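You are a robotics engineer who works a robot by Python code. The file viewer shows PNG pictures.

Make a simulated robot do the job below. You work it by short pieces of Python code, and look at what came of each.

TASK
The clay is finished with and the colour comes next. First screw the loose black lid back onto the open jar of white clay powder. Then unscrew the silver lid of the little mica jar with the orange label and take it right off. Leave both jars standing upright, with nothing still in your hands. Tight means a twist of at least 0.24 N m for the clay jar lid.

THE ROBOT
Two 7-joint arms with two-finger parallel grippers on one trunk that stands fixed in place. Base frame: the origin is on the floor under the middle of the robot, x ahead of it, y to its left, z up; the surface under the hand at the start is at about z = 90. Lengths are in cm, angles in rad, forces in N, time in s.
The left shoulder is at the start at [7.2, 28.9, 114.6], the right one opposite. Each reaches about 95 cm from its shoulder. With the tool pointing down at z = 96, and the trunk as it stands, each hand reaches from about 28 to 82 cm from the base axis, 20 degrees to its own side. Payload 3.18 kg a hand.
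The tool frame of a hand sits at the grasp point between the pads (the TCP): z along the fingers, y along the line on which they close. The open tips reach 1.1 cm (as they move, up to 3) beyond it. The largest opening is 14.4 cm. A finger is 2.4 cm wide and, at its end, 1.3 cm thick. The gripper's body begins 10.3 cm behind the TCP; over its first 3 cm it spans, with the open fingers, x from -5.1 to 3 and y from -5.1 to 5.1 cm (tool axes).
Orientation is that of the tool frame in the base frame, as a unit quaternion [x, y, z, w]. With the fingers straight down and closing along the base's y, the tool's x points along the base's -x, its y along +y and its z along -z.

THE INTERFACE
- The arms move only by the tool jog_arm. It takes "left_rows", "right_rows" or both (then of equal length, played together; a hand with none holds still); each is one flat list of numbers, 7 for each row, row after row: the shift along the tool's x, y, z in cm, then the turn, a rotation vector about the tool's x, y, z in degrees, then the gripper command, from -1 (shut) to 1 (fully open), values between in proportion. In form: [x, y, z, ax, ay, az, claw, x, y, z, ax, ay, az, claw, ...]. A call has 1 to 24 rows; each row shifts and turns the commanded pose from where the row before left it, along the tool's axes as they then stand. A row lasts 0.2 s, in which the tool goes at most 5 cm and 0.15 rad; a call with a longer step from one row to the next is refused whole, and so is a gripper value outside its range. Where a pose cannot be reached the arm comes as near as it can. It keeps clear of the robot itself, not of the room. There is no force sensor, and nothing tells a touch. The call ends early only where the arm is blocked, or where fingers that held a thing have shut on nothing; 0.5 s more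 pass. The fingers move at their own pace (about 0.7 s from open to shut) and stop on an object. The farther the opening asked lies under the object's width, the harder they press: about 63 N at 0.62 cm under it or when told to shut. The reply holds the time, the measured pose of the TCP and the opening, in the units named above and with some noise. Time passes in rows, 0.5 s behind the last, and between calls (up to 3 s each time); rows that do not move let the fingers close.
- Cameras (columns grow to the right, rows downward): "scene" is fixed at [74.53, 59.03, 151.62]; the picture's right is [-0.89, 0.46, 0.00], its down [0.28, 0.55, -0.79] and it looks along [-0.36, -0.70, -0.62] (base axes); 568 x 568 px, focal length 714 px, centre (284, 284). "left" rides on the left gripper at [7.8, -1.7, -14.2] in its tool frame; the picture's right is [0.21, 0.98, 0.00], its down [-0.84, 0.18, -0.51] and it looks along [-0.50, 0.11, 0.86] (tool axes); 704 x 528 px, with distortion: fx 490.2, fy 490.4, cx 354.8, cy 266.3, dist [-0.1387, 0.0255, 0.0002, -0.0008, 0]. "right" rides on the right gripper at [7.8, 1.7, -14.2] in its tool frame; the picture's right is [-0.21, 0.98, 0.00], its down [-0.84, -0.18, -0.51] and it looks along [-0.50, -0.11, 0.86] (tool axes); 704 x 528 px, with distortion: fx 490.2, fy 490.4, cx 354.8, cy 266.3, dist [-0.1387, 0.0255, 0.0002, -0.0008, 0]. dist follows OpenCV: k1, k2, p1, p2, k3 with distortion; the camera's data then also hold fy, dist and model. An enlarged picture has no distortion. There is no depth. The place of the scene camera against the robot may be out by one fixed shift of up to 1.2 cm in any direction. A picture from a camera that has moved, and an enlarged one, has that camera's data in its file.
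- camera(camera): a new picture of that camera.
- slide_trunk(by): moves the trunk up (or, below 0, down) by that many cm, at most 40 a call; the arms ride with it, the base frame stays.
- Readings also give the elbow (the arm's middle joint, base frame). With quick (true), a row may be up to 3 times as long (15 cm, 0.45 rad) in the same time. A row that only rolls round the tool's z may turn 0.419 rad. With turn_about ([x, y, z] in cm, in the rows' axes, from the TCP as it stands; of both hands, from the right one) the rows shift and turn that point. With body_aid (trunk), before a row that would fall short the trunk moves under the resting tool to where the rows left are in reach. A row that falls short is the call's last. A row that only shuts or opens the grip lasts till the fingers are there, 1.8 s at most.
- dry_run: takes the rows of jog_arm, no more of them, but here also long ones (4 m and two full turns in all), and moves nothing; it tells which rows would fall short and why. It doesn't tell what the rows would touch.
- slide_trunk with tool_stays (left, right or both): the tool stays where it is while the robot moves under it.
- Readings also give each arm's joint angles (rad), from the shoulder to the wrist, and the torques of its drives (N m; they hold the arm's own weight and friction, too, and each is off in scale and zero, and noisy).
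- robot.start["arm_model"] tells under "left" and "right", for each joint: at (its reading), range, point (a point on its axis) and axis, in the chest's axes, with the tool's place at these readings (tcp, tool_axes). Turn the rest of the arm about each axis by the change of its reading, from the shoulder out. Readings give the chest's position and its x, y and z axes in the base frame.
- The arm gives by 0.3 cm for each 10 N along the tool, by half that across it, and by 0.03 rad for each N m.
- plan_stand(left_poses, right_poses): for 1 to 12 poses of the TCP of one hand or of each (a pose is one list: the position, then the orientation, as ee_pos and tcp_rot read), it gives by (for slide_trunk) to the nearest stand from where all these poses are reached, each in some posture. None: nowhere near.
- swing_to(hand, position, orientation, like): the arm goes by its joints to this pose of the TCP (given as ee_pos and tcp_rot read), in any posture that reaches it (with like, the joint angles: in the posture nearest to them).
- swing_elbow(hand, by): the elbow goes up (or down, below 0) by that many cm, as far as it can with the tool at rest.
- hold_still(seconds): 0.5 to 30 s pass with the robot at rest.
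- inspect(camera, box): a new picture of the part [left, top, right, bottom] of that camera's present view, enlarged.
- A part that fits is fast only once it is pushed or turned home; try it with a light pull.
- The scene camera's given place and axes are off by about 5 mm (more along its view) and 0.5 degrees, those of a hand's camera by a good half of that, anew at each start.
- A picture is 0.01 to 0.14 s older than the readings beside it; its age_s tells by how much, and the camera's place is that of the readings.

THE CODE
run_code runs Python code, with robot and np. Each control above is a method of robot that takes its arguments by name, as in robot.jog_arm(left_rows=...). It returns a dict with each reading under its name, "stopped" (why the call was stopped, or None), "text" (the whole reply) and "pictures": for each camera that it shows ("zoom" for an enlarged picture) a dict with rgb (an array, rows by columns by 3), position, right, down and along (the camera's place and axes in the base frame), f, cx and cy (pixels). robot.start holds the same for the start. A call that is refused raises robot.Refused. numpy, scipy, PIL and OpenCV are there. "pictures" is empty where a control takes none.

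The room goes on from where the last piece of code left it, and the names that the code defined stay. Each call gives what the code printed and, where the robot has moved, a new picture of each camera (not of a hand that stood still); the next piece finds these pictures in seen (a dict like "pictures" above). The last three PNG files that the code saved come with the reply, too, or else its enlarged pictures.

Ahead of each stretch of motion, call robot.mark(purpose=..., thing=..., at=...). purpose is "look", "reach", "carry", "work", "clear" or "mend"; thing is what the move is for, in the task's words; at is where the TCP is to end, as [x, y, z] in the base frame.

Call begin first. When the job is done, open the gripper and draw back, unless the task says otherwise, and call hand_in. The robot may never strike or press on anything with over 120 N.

Request:
begin()

```text
The code runs in /workdir/runs/start0.
time: 0.0
left_ee_pos: [34.57, 23.4, 120.32]
left_tcp_rot: [-0.001, 1.0, 0.0, 0.0]
left_grip_width: 14.38
left_joint angles: [2.316, 0.82, -1.326, 2.051, -1.806, 2.522, -2.705]
left_joint torques: [14.35, -3.69, 5.64, -3.36, 0.21, 0.0, 0.13]
left_elbow: [28.45, 53.58, 131.22]
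right_ee_pos: [40.82, -9.22, 121.76]
right_tcp_rot: [0.0, 1.0, 0.0, 0.001]
right_grip_width: 14.34
right_joint angles: [2.377, 0.415, -1.492, 1.716, -1.686, 2.267, -2.546]
right_joint torques: [19.01, 0.24, 7.74, -5.89, 0.0, 0.02, -0.03]
right_elbow: [33.35, -40.55, 137.07]
trunk travel left (down, up): [-22.8, 14.1]
chest position: [5.22, 0.0, 114.82]
chest axes: [[0.9944, -0.0002, -0.1053], [0.0002, 1.0, 0.0], [0.1053, 0.0, 0.9944]]
at 0 s; pictures: scene, right, left
```

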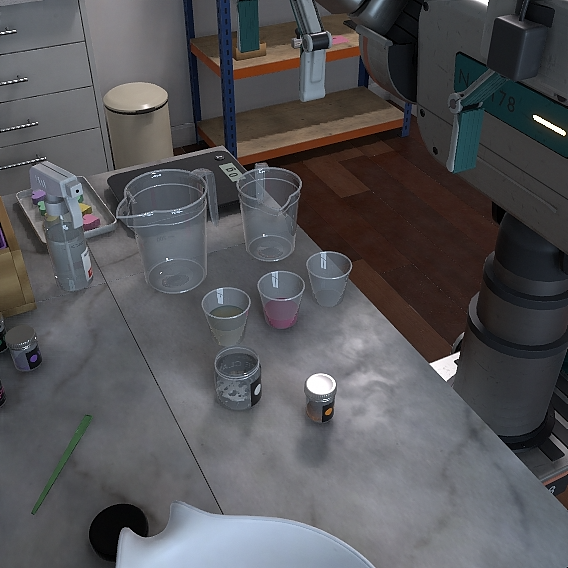

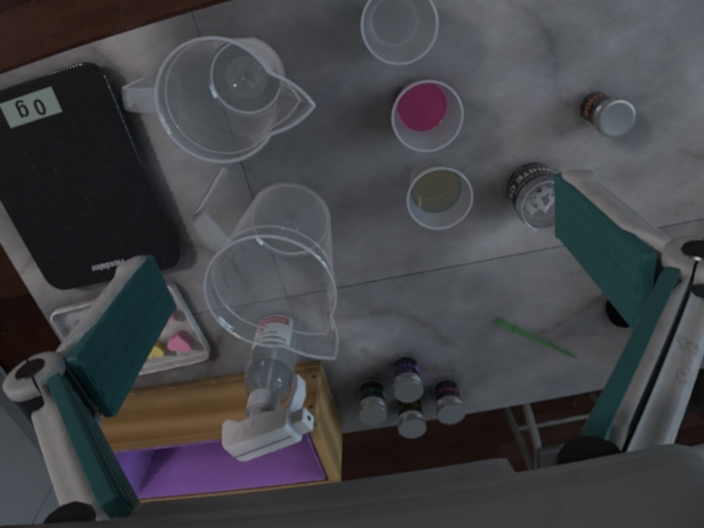

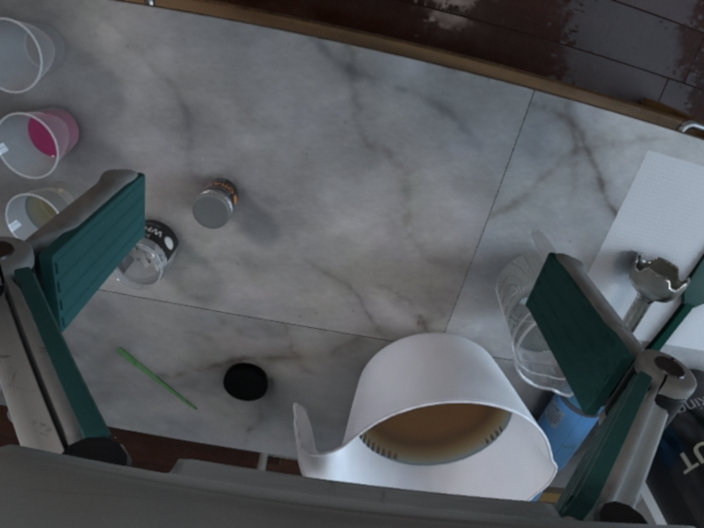

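```python
from PIL import Image
print(robot.start.keys())
for k,v in robot.start['pictures'].items():
    print(k, {a:b for a,b in v.items() if a!='rgb'})
print(robot.start['arm_model'])
Z={}
def insp(cam,box,name):
    r=robot.inspect(camera=cam,box=box)
    p=r['pictures']['zoom']; Z[name]=p
    Image.fromarray(p['rgb']).save(name+'.png')
    print(name,p['rgb'].shape,{a:b for a,b in p.items() if a!='rgb'})
    return p
insp('scene',[200,325,350,440],'s1');
insp('scene',[70,480,170,568],'s2');
insp('left',[100,160,260,300],'l1');
```

```text
dict_keys(['stopped', 'text', 'time', 'left_ee_pos', 'left_tcp_rot', 'left_grip_width', 'left_joint angles', 'left_joint torques', 'left_elbow', 'right_ee_pos', 'right_tcp_rot', 'right_grip_width', 'right_joint angles', 'right_joint torques', 'right_elbow', 'trunk travel left (down, up)', 'chest position', 'chest axes', 'pictures', 'arm_model'])
scene {'position': array([ 74.53,  59.03, 151.62]), 'right': array([-0.8895,  0.457 ,  0.    ]), 'down': array([ 0.2831,  0.5511, -0.785 ]), 'along': array([-0.3587, -0.6982, -0.6195]), 'f': 714.3, 'cx': 284.0, 'cy': 284.0, 'age_s': 0.046}
right {'position': array([ 33.19,  -7.55, 135.89]), 'right': array([ 2.084e-01,  9.781e-01, -1.000e-04]), 'down': array([ 0.8426, -0.1794,  0.5077]), 'along': array([ 0.4965, -0.1058, -0.8616]), 'f': 490.2, 'cx': 354.8, 'cy': 266.3, 'fy': 490.4, 'dist': array([-0.1387,  0.0255,  0.0002, -0.0008,  0.    ]), 'model': 'radial', 'age_s': 0.049}
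left {'position': array([ 27.  ,  21.84, 134.61]), 'right': array([-2.093e-01,  9.778e-01,  3.000e-04]), 'down': array([0.8425, 0.1803, 0.5077]), 'along': array([ 0.4964,  0.1065, -0.8616]), 'f': 490.2, 'cx': 354.8, 'cy': 266.3, 'fy': 490.4, 'dist': array([-0.1387,  0.0255,  0.0002, -0.0008,  0.    ]), 'model': 'radial', 'age_s': 0.022}
{'left': {'at': [2.31588, 0.81996, -1.32558, 2.05041, -1.80607, 2.52165, -2.70491], 'range': [[-1.15192, 2.96706], [-0.40143, 2.56563], [-2.56563, 2.56563], [0.03491, 2.51327], [-2.86234, 2.86234], [-2.86234, 2.86234], [-3.00197, 3.00197]], 'point': [[2.0, 21.56, 0.0], [2.0, 28.86, 0.0], [7.48, 36.84, 5.05], [21.37, 53.4, 18.9], [24.19, 44.53, 25.13], [26.14, 23.41, 33.61], [26.71, 23.41, 28.14]], 'axis': [[0.0, -1.0, 0.0], [-0.678, 0.0, 0.735], [-0.5015, -0.7312, -0.4625], [0.7882, -0.1656, -0.5927], [-0.0851, 0.9246, -0.3714], [0.3116, 0.7849, 0.5356], [-0.1052, 0.0004, 0.9945]], 'slides': [False, False, False, False, False, False, False], 'tcp': [28.78, 23.4, 8.65], 'tool_axes': [[-0.9945, 0.0, -0.1052], [0.0, 1.0, -0.0004], [0.1052, -0.0004, -0.9945]]}, 'right': {'at': [2.37696, 0.41469, -1.49173, 1.71583, -1.68546, 2.26683, -2.54661], 'range': [[-1.15192, 2.96706], [-0.40143, 2.56563], [-2.56563, 2.56563], [0.03491, 2.51327], [-2.86234, 2.86234], [-2.86234, 2.86234], [-3.00197, 3.00197]], 'point': [[2.0, -21.56, 0.0], [2.0, -28.86, 0.0], [8.92, -33.26, 7.21], [25.76, -40.67, 25.12], [29.18, -31.17, 29.96], [32.09, -9.21, 35.56], [32.67, -9.21, 30.09]], 'axis': [[0.0, -1.0, 0.0], [0.7216, 0.0, -0.6923], [0.6336, -0.4029, 0.6604], [-0.7414, -0.0723, 0.6672], [0.1271, 0.9611, 0.2454], [-0.4298, 0.7173, -0.5484], [0.1053, 0.0, -0.9944]], 'slides': [False, False, False, False, False, False, False], 'tcp': [34.73, -9.21, 10.6], 'tool_axes':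 [[-0.9944, 0.0003, -0.1053], [0.0003, 1.0, 0.0001], [0.1053, 0.0, -0.9944]]}}
s1 (568, 568, 3) {'position': array([ 74.53,  59.03, 151.62]), 'right': array([-0.8895,  0.457 ,  0.    ]), 'down': array([ 0.2831,  0.5511, -0.785 ]), 'along': array([-0.3587, -0.6982, -0.6195]), 'f': 2704.9, 'cx': 318.1, 'cy': -89.0, 'age_s': 0.046}
s2 (568, 568, 3) {'position': array([ 74.53,  59.03, 151.62]), 'right': array([-0.8895,  0.457 ,  0.    ]), 'down': array([ 0.2831,  0.5511, -0.785 ]), 'along': array([-0.3587, -0.6982, -0.6195]), 'f': 4057.4, 'cx': 1215.5, 'cy': -1045.1, 'age_s': 0.046}
l1 (525, 704, 3) {'position': array([ 27.  ,  21.84, 134.61]), 'right': array([-2.093e-01,  9.778e-01,  3.000e-04]), 'down': array([0.8425, 0.1803, 0.5077]), 'along': array([ 0.4964,  0.1065, -0.8616]), 'f': 1759.9, 'cx': 1001.3, 'cy': 399.0, 'age_s': 0.022}
at 0 s; pictures: s1.png, s2.png, l1.png
```

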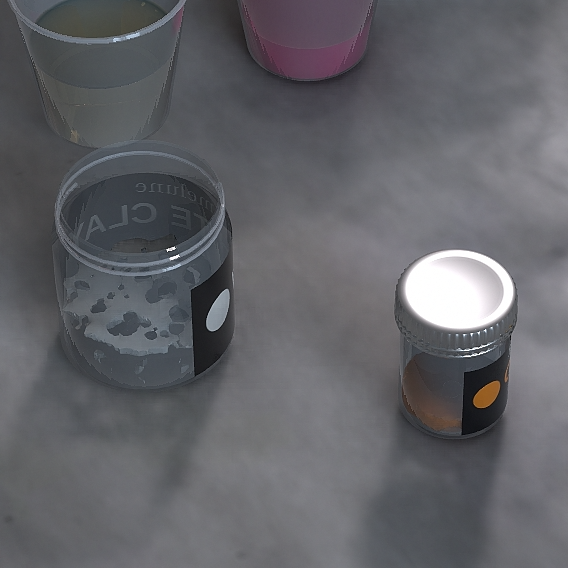

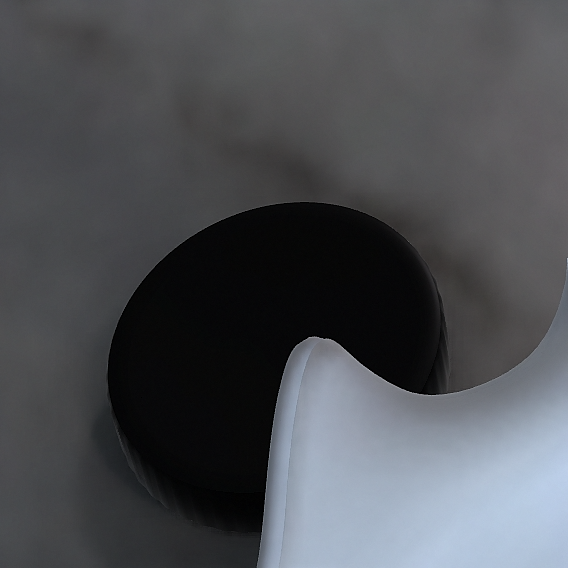

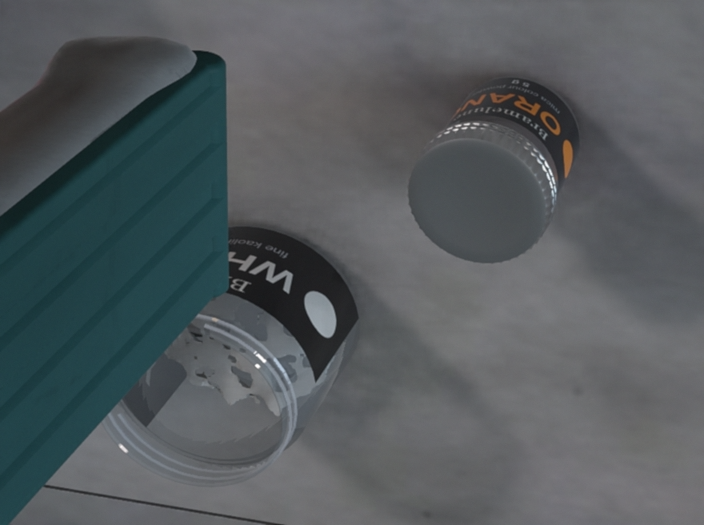

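```python
insp('right',[490,70,660,245],'r1');
insp('left',[200,345,320,435],'l2');
insp('left',[240,280,600,528],'l3');
```

```text
r1 (525, 704, 3) {'position': array([ 33.19,  -7.55, 135.89]), 'right': array([ 2.084e-01,  9.781e-01, -1.000e-04]), 'down': array([ 0.8426, -0.1794,  0.5077]), 'along': array([ 0.4965, -0.1058, -0.8616]), 'f': 1340.2, 'cx': -289.2, 'cy': 583.7, 'age_s': 0.049}
l2 (525, 704, 3) {'position': array([ 27.  ,  21.84, 134.61]), 'right': array([-2.093e-01,  9.778e-01,  3.000e-04]), 'down': array([0.8425, 0.1803, 0.5077]), 'along': array([ 0.4964,  0.1065, -0.8616]), 'f': 2714.2, 'cx': 890.2, 'cy': -437.7, 'age_s': 0.022}
l3 (525, 704, 3) {'position': array([ 27.  ,  21.84, 134.61]), 'right': array([-2.093e-01,  9.778e-01,  3.000e-04]), 'down': array([0.8425, 0.1803, 0.5077]), 'along': array([ 0.4964,  0.1065, -0.8616]), 'f': 892.7, 'cx': 219.1, 'cy': -8.4, 'age_s': 0.022}
at 0 s; pictures: r1.png, l2.png, l3.png
```

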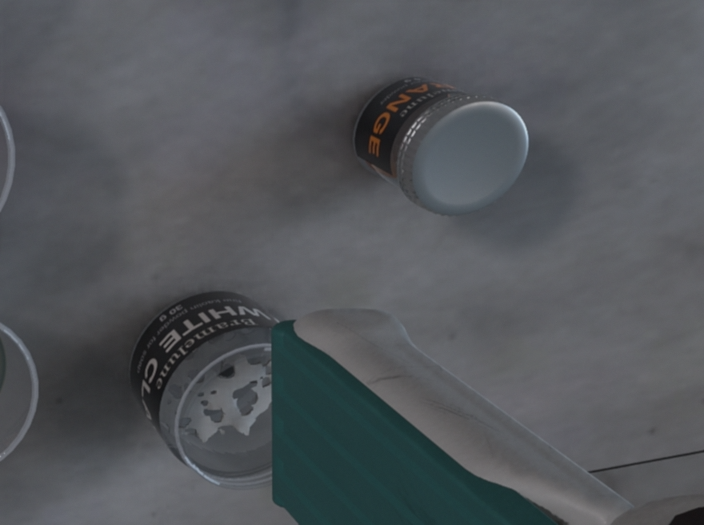

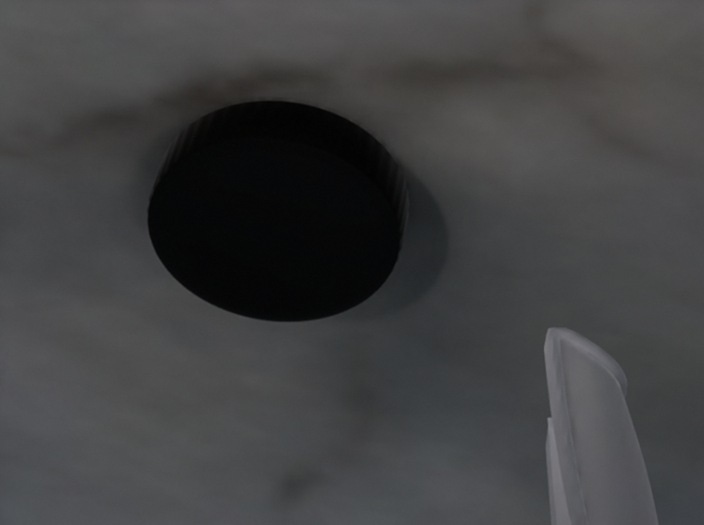

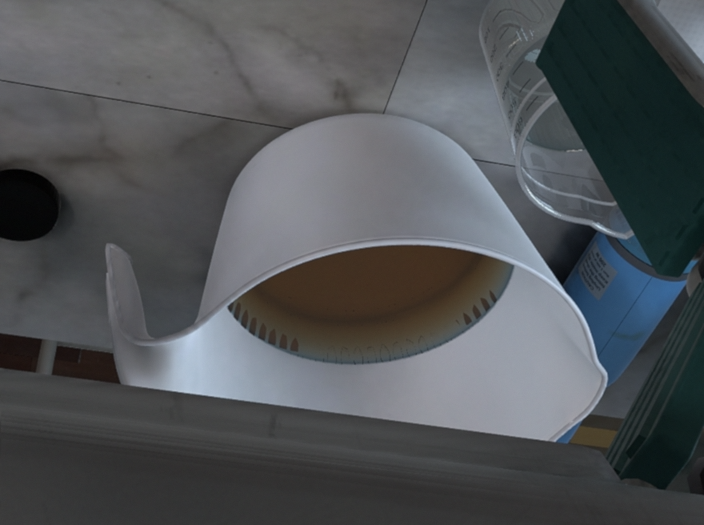

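```python
import cv2
from scipy.spatial.transform import Rotation as R
from scipy.optimize import least_squares
S0=robot.start['pictures']
def ray(p,u,v):
    if 'dist' in p:
        K=np.array([[p['f'],0,p['cx']],[0,p.get('fy',p['f']),p['cy']],[0,0,1.]])
        x,y=cv2.undistortPoints(np.array([[[u,v]]],float),K,np.array(p['dist'],float))[0,0]
    else:
        x,y=(u-p['cx'])/p['f'],(v-p['cy'])/p['f']
    d=np.array(p['right'])*x+np.array(p['down'])*y+np.array(p['along'])
    return np.array(p['position'],float),d/np.linalg.norm(d)
def proj(p,P):
    P=np.atleast_2d(P)-np.array(p['position'])
    z=P@p['along'];x=P@p['right']/z;y=P@p['down']/z
    if 'dist' in p:
        k1,k2,p1,p2,k3=p['dist'];r2=x*x+y*y;s=1+k1*r2+k2*r2*r2
        x,y=x*s+2*p1*x*y+p2*(r2+2*x*x),y*s+p1*(r2+2*y*y)+2*p2*x*y
    return np.c_[x*p['f']+p['cx'],y*p.get('fy',p['f'])+p['cy']]
def onz(p,u,v,z):
    o,d=ray(p,u,v);return o+d*(z-o[2])/d[2]
def tri(obs):
    A=np.zeros((3,3));b=np.zeros(3);rs=[ray(*o) for o in obs]
    for o,d in rs:
        M=np.eye(3)-np.outer(d,d);A+=M;b+=M@o
    P=np.linalg.solve(A,b)
    return P.round(2),[round(float(np.linalg.norm(np.cross(P-o,d))),2) for o,d in rs]
np.set_printoptions(precision=3,suppress=True)
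print('mica top',tri([(Z['s1'],457,289),(Z['l1'],480,200),(Z['r1'],471,155)]))
print('mica top LR',tri([(Z['l1'],480,200),(Z['r1'],471,155)]))
print('clay top',tri([(Z['s1'],141,199),(Z['l1'],195,409)]))
print('lid top',tri([(Z['s2'],275,347),(Z['l2'],275,229)]))
print('cups',tri([(S0['scene'],226,303),(S0['right'],440,198),(S0['left'],34,218)]),tri([(S0['scene'],281,286),(S0['right'],427,115),(S0['left'],27,145)]),tri([(S0['scene'],328,265),(S0['right'],399,27)]))
print('green tip',tri([(S0['scene'],34,513),(S0['right'],576,357),(S0['left'],197,408)]),tri([(S0['scene'],89,416),(S0['right'],496,321),(S0['left'],119,349)]))
print('handle tip',tri([(Z['s2'],318,340),(Z['l2'],560,330)]))
```

```text
mica top (array([46.7 , 12.88, 95.31]), [0.32, 0.27, 0.39])
mica top LR (array([47.19, 12.95, 94.47]), [0.04, 0.04])
clay top (array([53.4 ,  6.77, 96.68]), [0.04, 0.04])
lid top (array([70.77, 17.66, 91.71]), [0.07, 0.07])
cups (array([50.55, -3.48, 96.03]), [0.22, 0.39, 0.27]) (array([43.25, -3.42, 96.05]), [0.36, 0.4, 0.29]) (array([35.97, -4.58, 96.25]), [0.47, 0.47])
green tip (array([77.68, 11.42, 90.6 ]), [0.15, 0.29, 0.34]) (array([69.63,  1.65, 90.7 ]), [0.17, 0.31, 0.3])
handle tip (array([69.63, 22.64, 96.  ]), [1.79, 1.79])
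at 0 s; pictures: none, as the robot has not moved
```

```python
def enh(name,g=0.6,out=None,scale=1.5):
    a=(255*(Z[name]['rgb']/255.)**g).astype(np.uint8)
    a=cv2.resize(a,None,fx=scale,fy=scale,interpolation=cv2.INTER_CUBIC)
    Image.fromarray(a).save((out or name)+'.png')
insp('scene',[195,335,285,425],'s_clay');enh('s_clay',0.7,scale=2)
insp('scene',[281,358,361,438],'s_mica');enh('s_mica',0.7,scale=2)
enh('l2',0.4,'l2e')
```

```text
s_clay (568, 568, 3) {'position': array([ 74.53,  59.03, 151.62]), 'right': array([-0.889,  0.457,  0.   ]), 'down': array([ 0.283,  0.551, -0.785]), 'along': array([-0.359, -0.698, -0.62 ]), 'f': 4508.2, 'cx': 561.7, 'cy': -321.9, 'age_s': 0.046}
s_mica (568, 568, 3) {'position': array([ 74.53,  59.03, 151.62]), 'right': array([-0.889,  0.457,  0.   ]), 'down': array([ 0.283,  0.551, -0.785]), 'along': array([-0.359, -0.698, -0.62 ]), 'f': 5071.7, 'cx': 21.3, 'cy': -525.4, 'age_s': 0.046}
at 0 s; pictures: s_clay.png, s_mica.png, l2e.png
```

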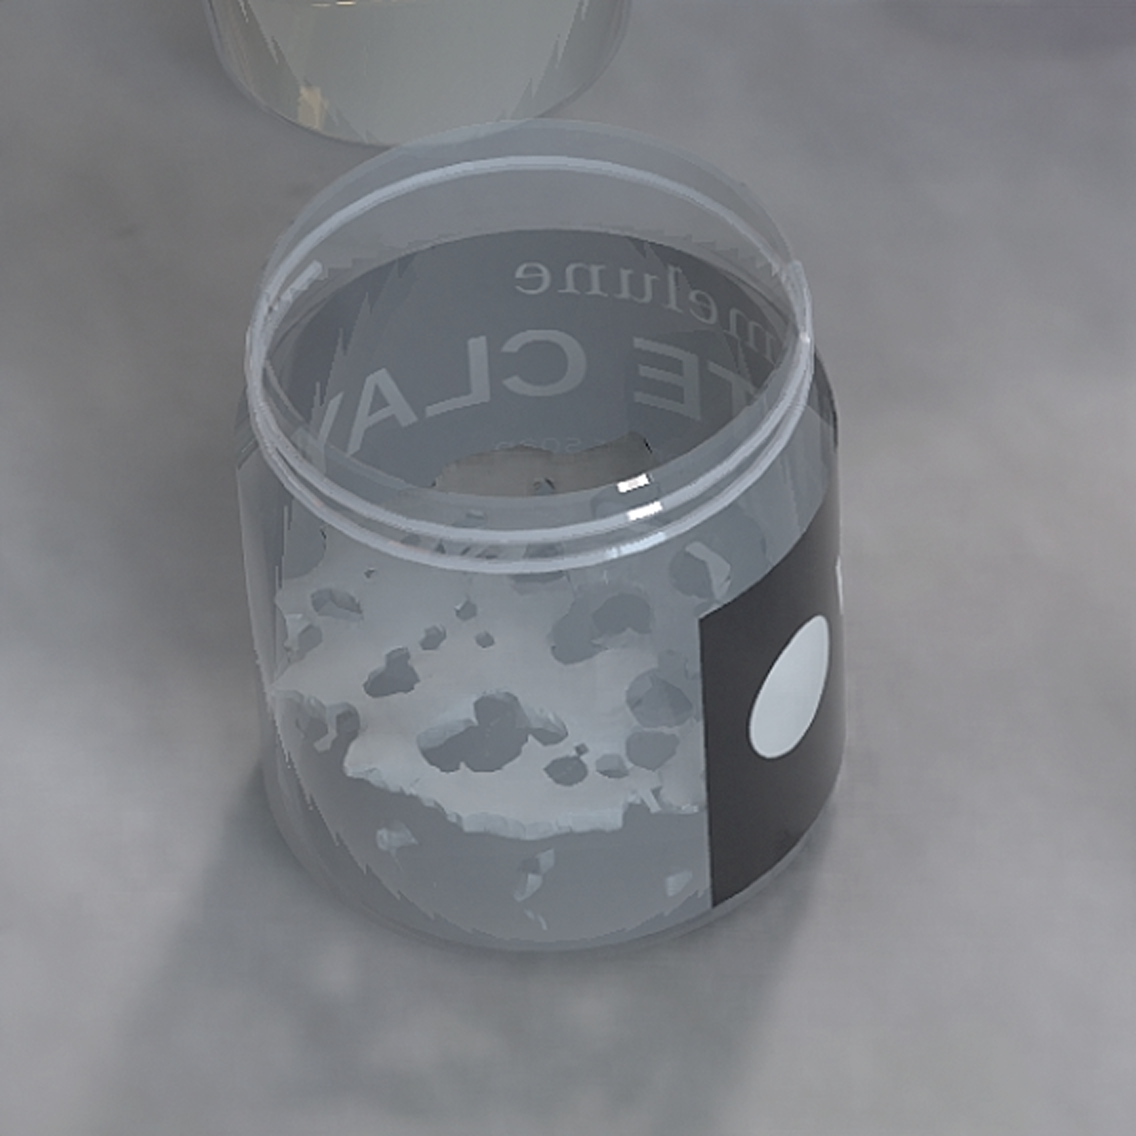

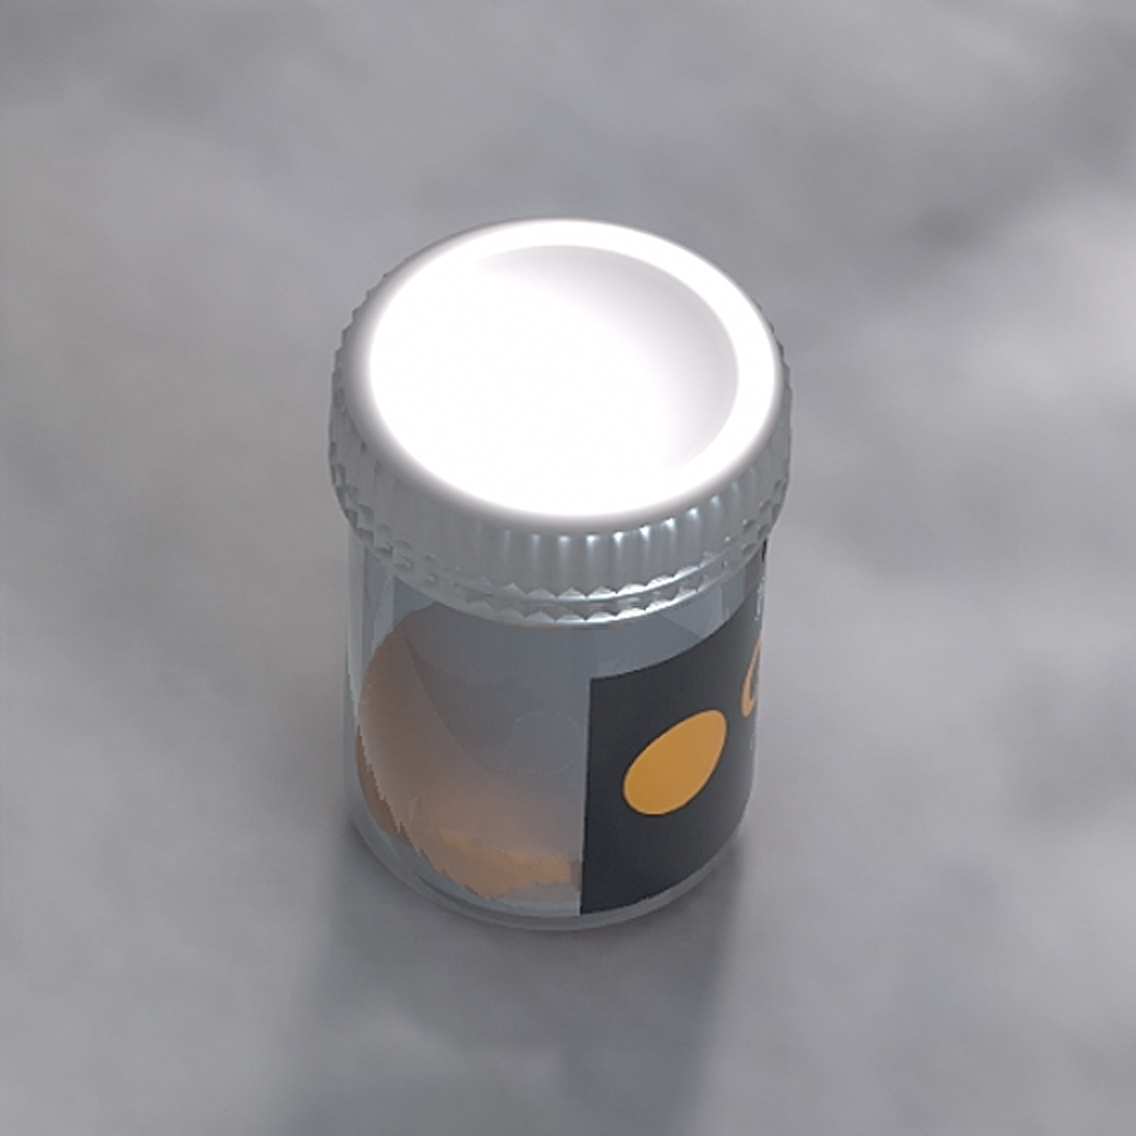

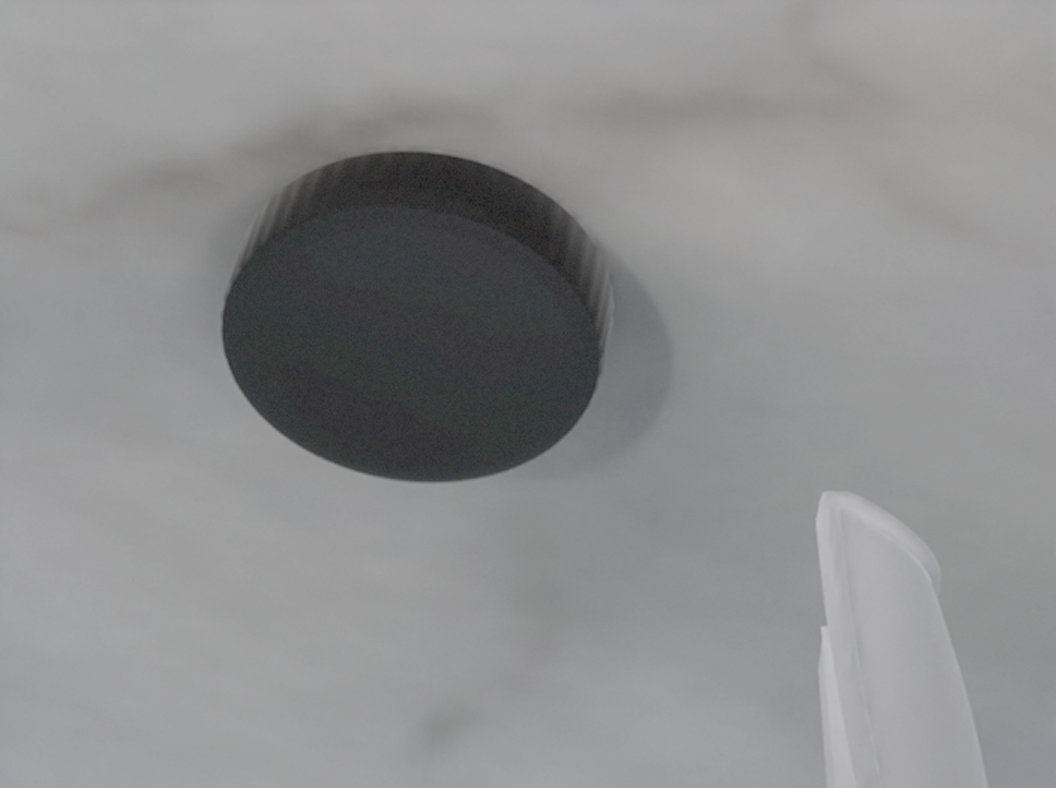

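```python
insp('scene',[220,0,360,120],'s_rg');enh('s_rg',0.7,scale=1.5)
insp('scene',[400,0,568,190],'s_lg');enh('s_lg',0.7,scale=1.5)
Image.fromarray(cv2.resize(S0['scene']['rgb'],None,fx=2,fy=2,interpolation=cv2.INTER_CUBIC)).save('sc.png')
```

```text
s_rg (568, 568, 3) {'position': array([ 74.53,  59.03, 151.62]), 'right': array([-0.889,  0.457,  0.   ]), 'down': array([ 0.283,  0.551, -0.785]), 'along': array([-0.359, -0.698, -0.62 ]), 'f': 2898.1, 'cx': 259.7, 'cy': 1152.2, 'age_s': 0.046}
s_lg (568, 568, 3) {'position': array([ 74.53,  59.03, 151.62]), 'right': array([-0.889,  0.457,  0.   ]), 'down': array([ 0.283,  0.551, -0.785]), 'along': array([-0.359, -0.698, -0.62 ]), 'f': 2135.5, 'cx': -281.0, 'cy': 849.0, 'age_s': 0.046}
at 0 s; pictures: s_rg.png, s_lg.png, sc.png
```

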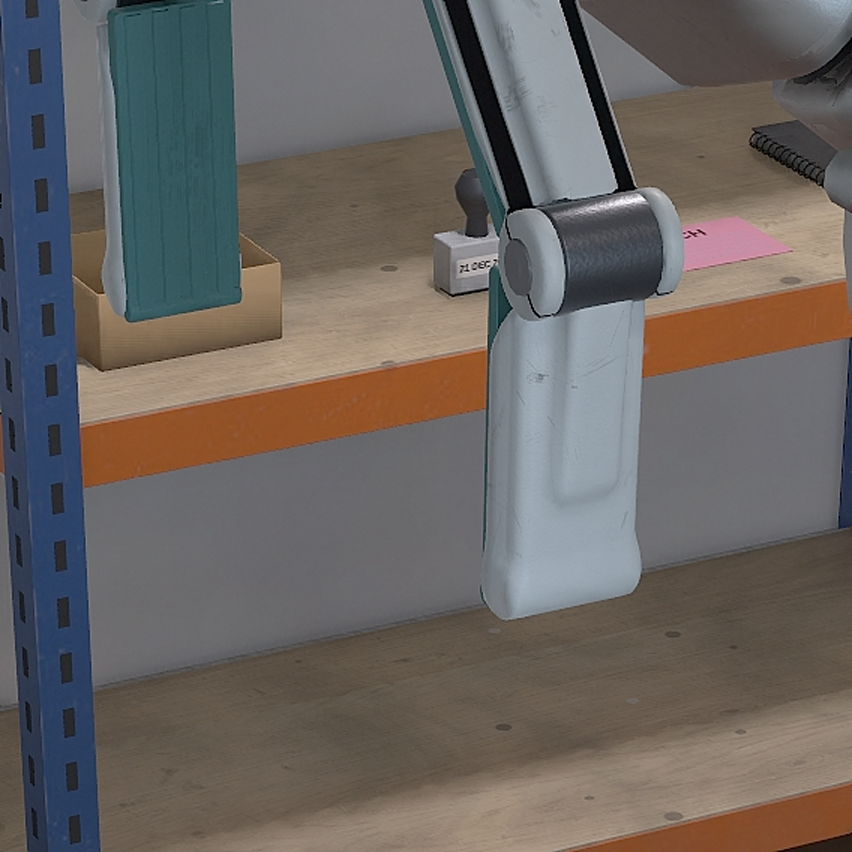

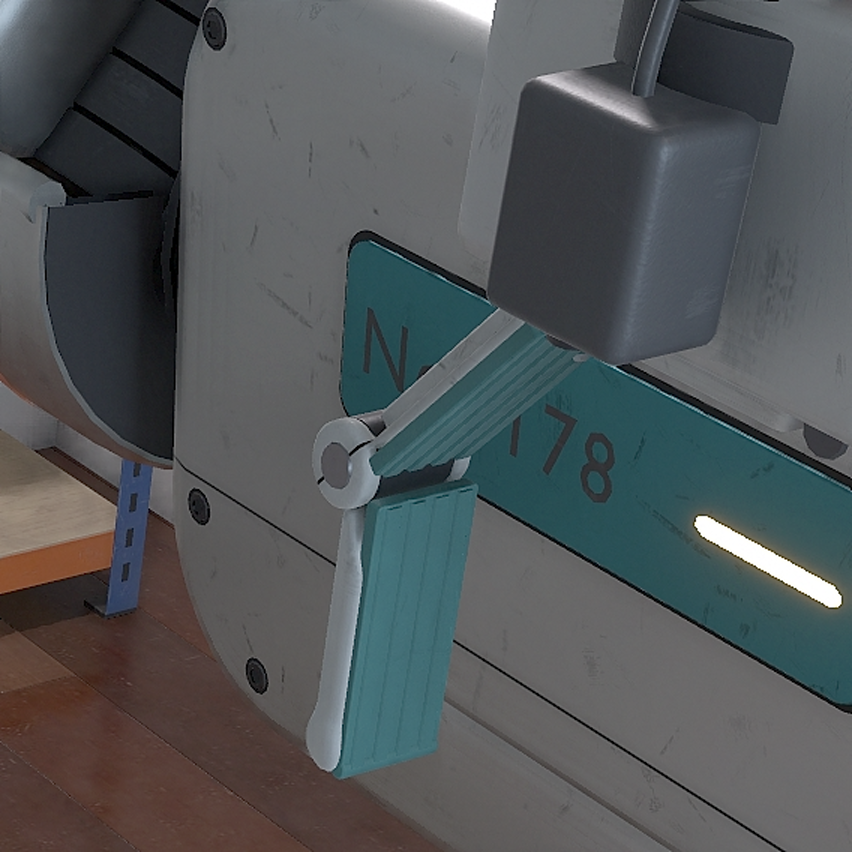

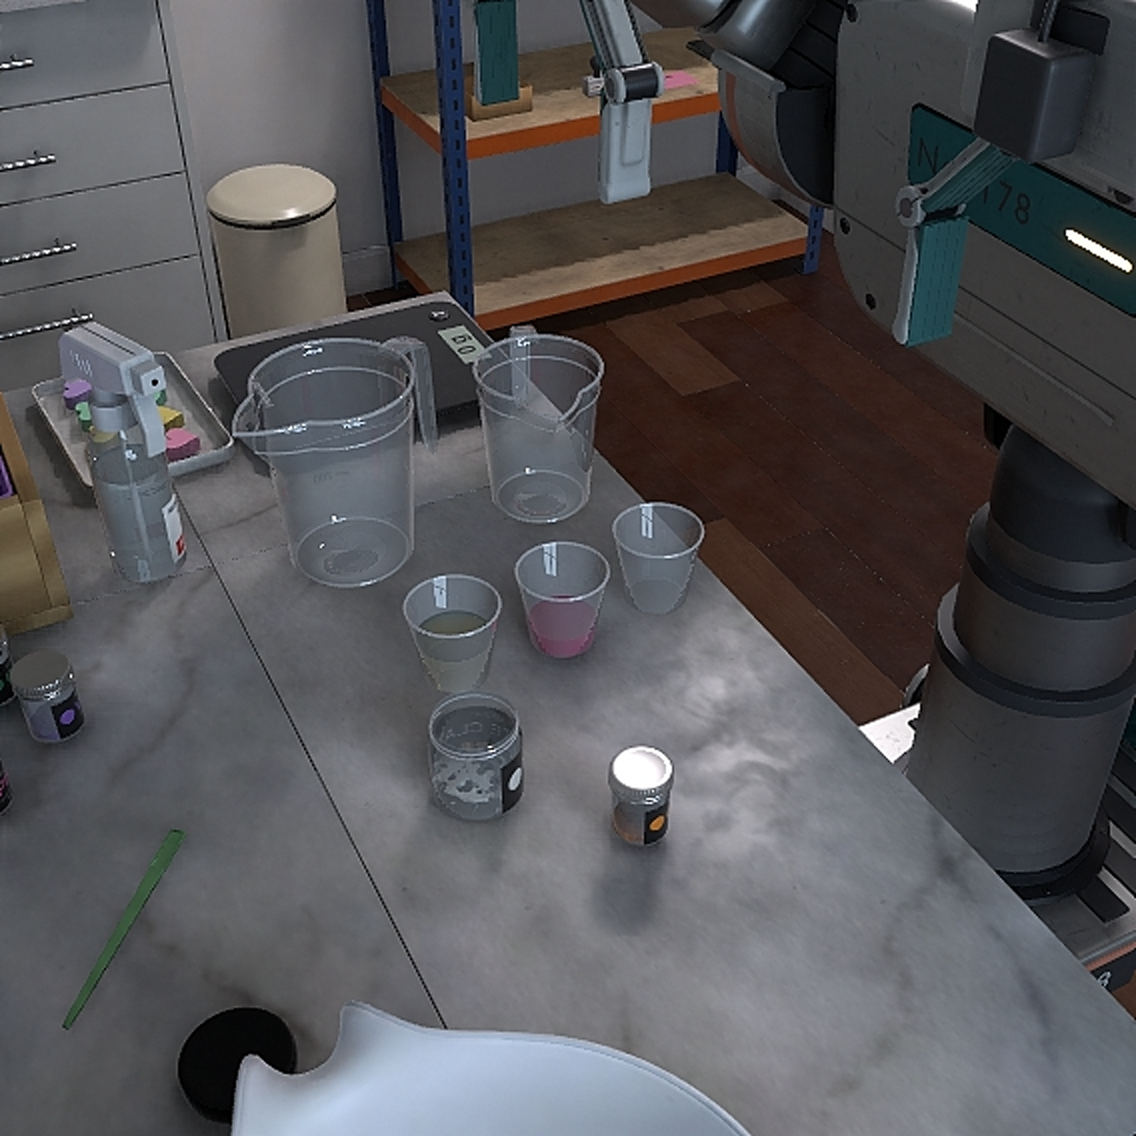

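```python
def inspq(cam,box,name):
    p=robot.inspect(camera=cam,box=box)['pictures']['zoom'];Z[name]=p;return p
def grid(names,out,g=0.7,cols=2):
    ims=[(255*(Z[n]['rgb']/255.)**g).astype(np.uint8) for n in names]
    H=max(i.shape[0] for i in ims);W=max(i.shape[1] for i in ims)
    rows=(len(ims)+cols-1)//cols
    A=np.zeros((H*rows,W*cols,3),np.uint8)
    for k,i in enumerate(ims):
        A[(k//cols)*H:(k//cols)*H+i.shape[0],(k%cols)*W:(k%cols)*W+i.shape[1]]=i
    Image.fromarray(A).save(out+'.png');print(out,'cell',W,H)
inspq('scene',[10,405,125,520],'sg');inspq('scene',[60,230,160,330],'sx');inspq('scene',[190,130,290,230],'ss');inspq('scene',[100,470,200,568],'sh')
inspq('right',[480,290,600,380],'rg');inspq('right',[230,250,350,340],'rx');inspq('right',[100,230,220,320],'rf1');inspq('right',[500,160,620,250],'rf2')
inspq('left',[100,330,220,420],'lg');inspq('left',[260,390,380,480],'lh');inspq('left',[90,160,210,250],'lf1');inspq('left',[490,230,610,320],'lf2')
grid(['sg','sx','ss','sh'],'g1');grid(['rg','rx','rf1','rf2'],'g2');grid(['lg','lh','lf1','lf2'],'g3')
```

```text
g1 cell 568 568
g2 cell 704 525
g3 cell 704 525
at 0 s; pictures: g1.png, g2.png, g3.png
```

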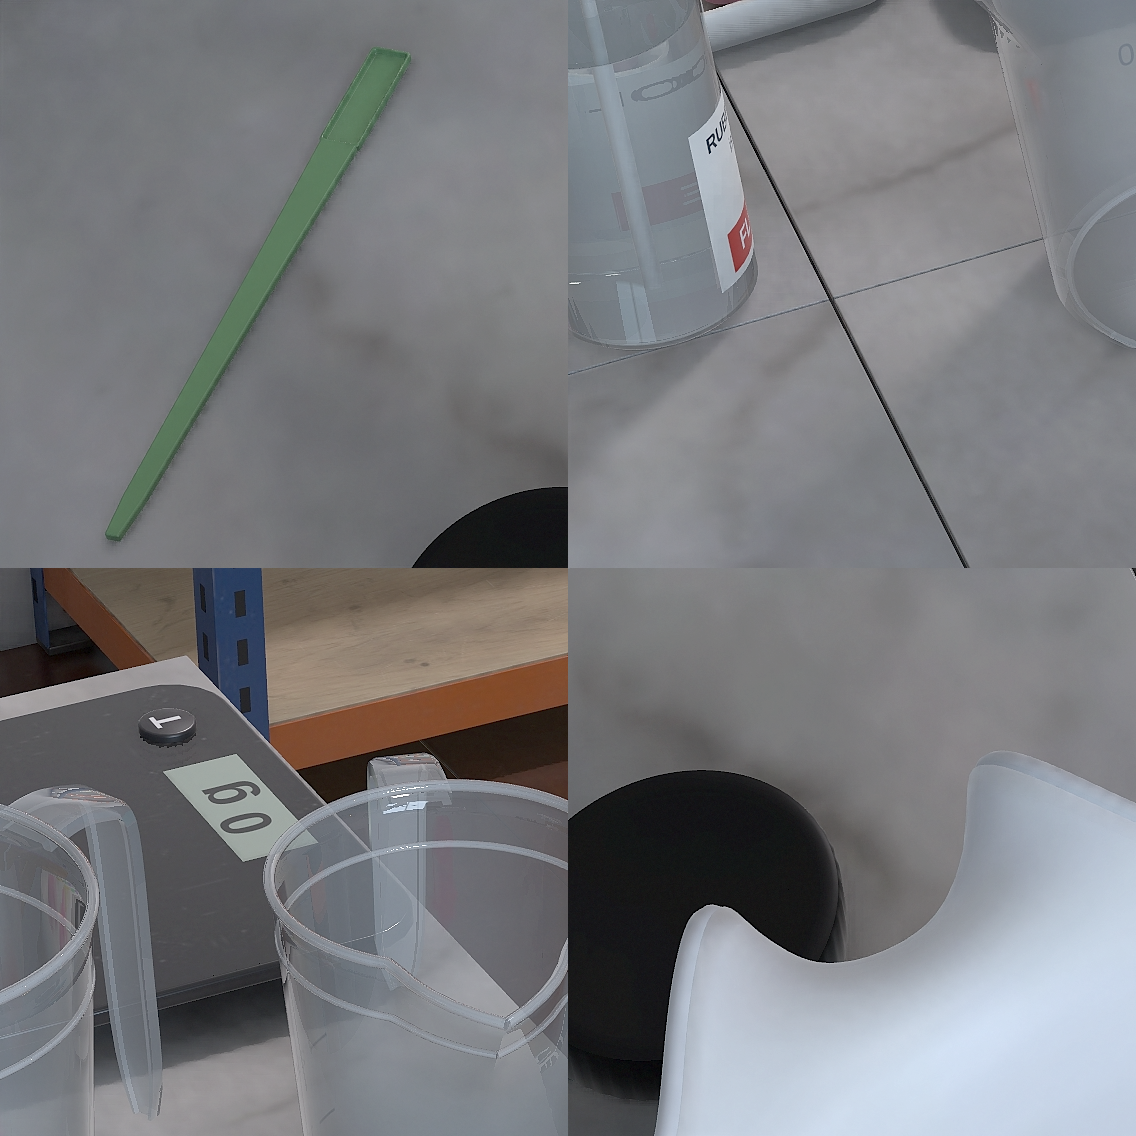

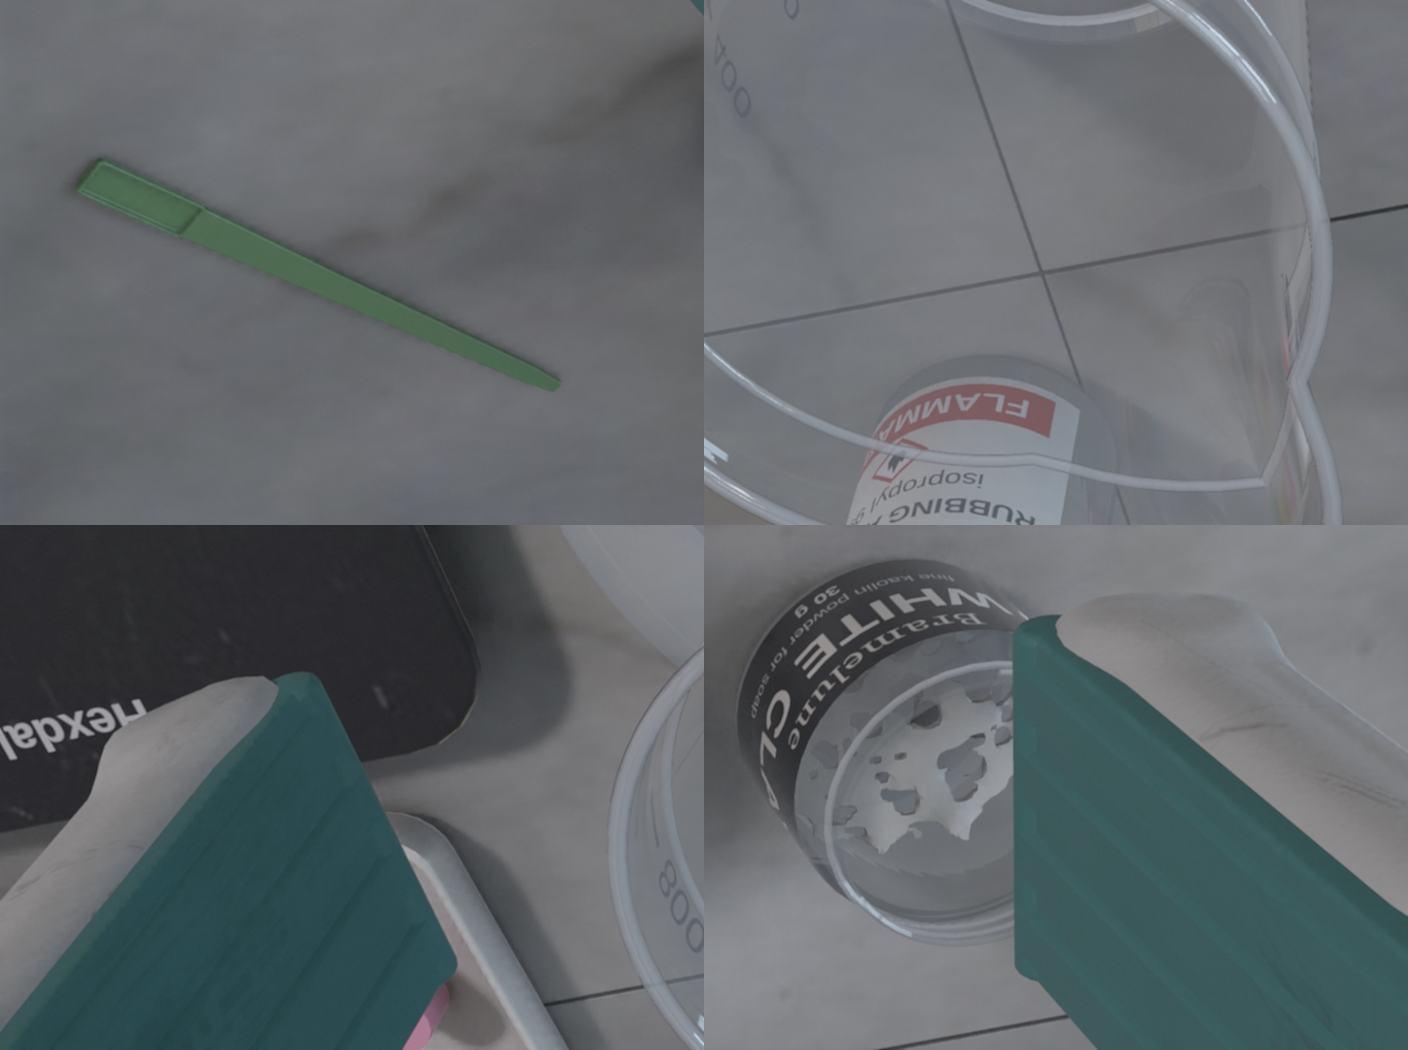

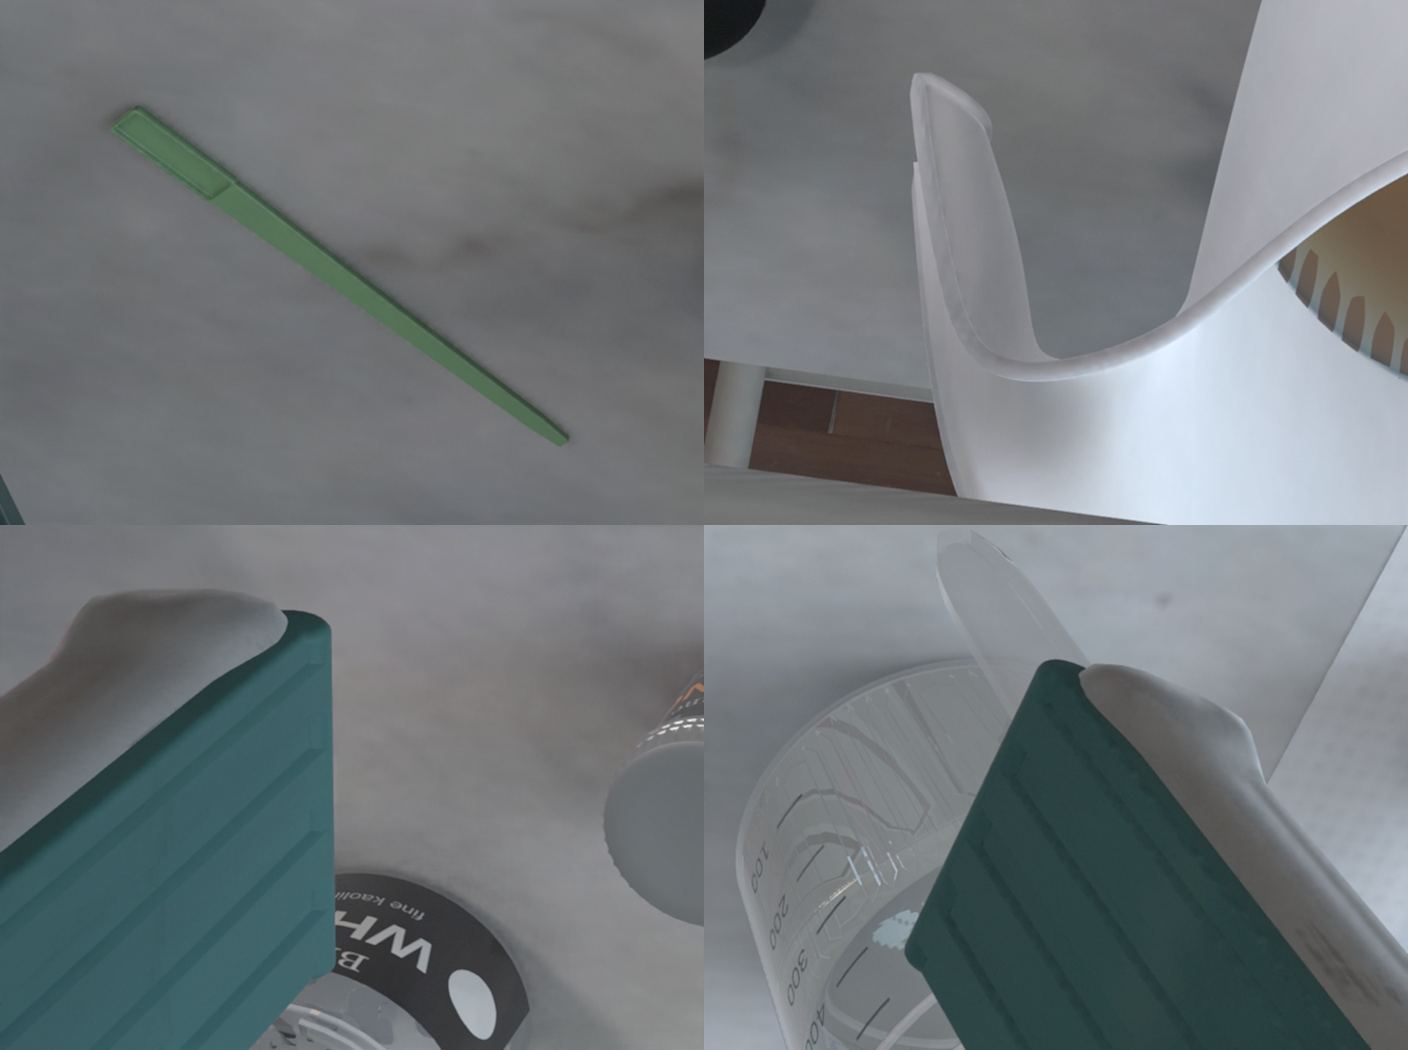

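```python
def camname(n): return {'s':'scene','l':'left','r':'right'}[n[0]]
CAL={'scene':np.zeros(6),'left':np.zeros(6),'right':np.zeros(6)}
def corr(p,c):
    M=np.c_[p['right'],p['down'],p['along']]
    q=dict(p);q['position']=np.array(p['position'])+M@c[:3]
    M=M@R.from_rotvec(c[3:]).as_matrix()
    q['right'],q['down'],q['along']=M.T
    return q
def C(n): return corr(Z[n],CAL[camname(n)])
Z['s0']=S0['scene'];Z['l0']=S0['left'];Z['r0']=S0['right']
PTS={
 'gtip':[('sg',112,536),('rg',558,387),('lg',565,443)],
 'gc1':[('sg',409,54),('rg',100,160),('lg',137,108)],
 'gc2':[('sg',374,48),('rg',78,189),('lg',113,129)],
 'seam':[('sx',832-568,299),('rx',1042-704,272)],
 'flam':[('sx',736-568,272),('rx',1056-704,402)],
 'disp1':[('ss',243,861-568),('r0',61.5,112)],
 'disp2':[('ss',164,771-568),('r0',10,128)],
 'wdot':[('s_clay',790/2,686/2),('l1',320,314)],
 'wcorn':[('s_clay',700/2,618/2),('l1',316,382)],
 'wcorn2':[('s_clay',712/2,908/2),('l1',358,319)],
 'mtop':[('s_mica',563/2,374/2),('l1',480,200),('r1',471,155)],
 'ltop':[('s2',275,347),('l2',275,229)],
 'odot':[('s_mica',675/2,762/2),('l1',568,158)],
}
st=robot.start
def pose(r,h): return np.array(r[h+'_ee_pos'],float),R.from_quat(r[h+'_tcp_rot'])
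# finger corner obs: (img,u,v,hand,sx,sy)
FING=[('lf1',332,618-525,'left',1,-1),('lf1',335,972-525,'left',-1,-1),('lf2',1042-704,657-525,'left',1,1),('lf2',902-704,957-525,'left',-1,1),
      ('rf1',315,670-525,'right',1,-1),('rf1',460,970-525,'right',-1,-1),('rf2',1013-704,622-525,'right',1,1),('rf2',1015-704,972-525,'right',-1,1),
      ('s_rg',130/1.5,323/1.5,'right',-1,-1),('s_rg',242/1.5,303/1.5,'right',1,-1),('s_lg',343/1.5,779/1.5,'left',-1,-1),('s_lg',438/1.5,752/1.5,'left',1,-1)]
def BA(verbose=True):
    names=list(PTS)
    x0=np.r_[CAL['scene'],CAL['left'],CAL['right'],1.1,1.15,np.concatenate([tri([(C(n),u,v) for n,u,v in PTS[k]])[0] for k in names])]
    def f(x,show=False):
        cal={'scene':x[:6],'left':x[6:12],'right':x[12:18]};r=[]
        r+=list(x[:3]/0.8)+list(x[3:6]/0.007)
        for o in (6,12): r+=list(x[o:o+3]/0.22)+list(x[o+3:o+6]/0.004)
        r+=[(x[18]-1.1)/0.05,(x[19]-1.15)/0.1]
        for i,k in enumerate(names):
            P=x[20+3*i:23+3*i];es=[]
            for n,u,v in PTS[k]:
                p=corr(Z[n],cal[camname(n)]);d=np.linalg.norm(P-p['position'])
                e=(proj(p,P)[0]-[u,v])/p['f']*d;es.append(e);r+=list(e/0.05)
            if show: print(k,P,np.array(es).ravel())
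        for n,u,v,h,sx,sy in FING:
            t,Rr=pose(st,h);P=t+Rr.apply([sx*x[19],sy*7.19,x[18]])
            p=corr(Z[n],cal[camname(n)]);d=np.linalg.norm(P-p['position'])
            e=(proj(p,P)[0]-[u,v])/p['f']*d;r+=list(e/0.05)
            if show: print(n,e)
        return np.array(r)
    s=least_squares(f,x0);x=s.x
    CAL['scene'],CAL['left'],CAL['right']=x[:6],x[6:12],x[12:18]
    if verbose: f(x,True)
    cov=np.linalg.inv(s.jac.T@s.jac);print(CAL,x[18:20],'sd',np.sqrt(np.diag(cov))[20:].reshape(-1,3).mean(0))
    return {k:x[20+3*i:23+3*i] for i,k in enumerate(names)}
W=BA()
```

```text
gtip [78.348 11.54  89.868] [-0.017 -0.011  0.003 -0.026  0.003  0.009]
gc1 [69.73   1.81  89.887] [ 0.015  0.021 -0.001 -0.006 -0.019  0.016]
gc2 [70.4    1.291 89.924] [ 0.007  0.01   0.005  0.01  -0.01  -0.006]
seam [ 61.597 -21.513  89.85 ] [ 0.014  0.01  -0.007  0.016]
flam [ 63.69  -21.659  91.309] [ 0.015  0.011 -0.007  0.018]
disp1 [ 36.06  -35.924  91.958] [-0.025 -0.012  0.009 -0.023]
disp2 [ 36.024 -41.877  91.987] [-0.011 -0.006  0.004 -0.01 ]
wdot [52.37   8.435 92.147] [-0.006 -0.005  0.006 -0.003]
wcorn [53.404  8.921 93.925] [ 0.005  0.005 -0.005  0.003]
wcorn2 [53.434  8.912 90.271] [-0.022 -0.02   0.024 -0.014]
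mtop [46.847 13.009 94.555] [ 0.033  0.01  -0.011  0.013 -0.009  0.01 ]
ltop [71.366 17.65  90.726] [-0.013 -0.013  0.015 -0.009]
odot [46.639 14.535 91.602] [ 0.006  0.004 -0.006  0.003]
lf1 [0.    0.002]
lf1 [ 0.013 -0.03 ]
lf2 [0.008 0.008]
lf2 [-0.007 -0.012]
rf1 [-0.013  0.005]
rf1 [-0.003 -0.009]
rf2 [0.009 0.011]
rf2 [ 0.014 -0.004]
s_rg [-0.008 -0.01 ]
s_rg [ 0.02  -0.012]
s_lg [-0.02   0.009]
s_lg [0.008 0.013]
{'scene': array([ 0.025,  1.192, -0.253,  0.006, -0.006, -0.002]), 'left': array([ 0.19 , -0.393, -0.072, -0.002, -0.002, -0.001]), 'right': array([ 0.106, -0.204, -0.183,  0.003, -0.002,  0.004])} [1.093 1.211] sd [0.102 0.12  0.15 ]
at 0 s; pictures: none, as the robot has not moved
```

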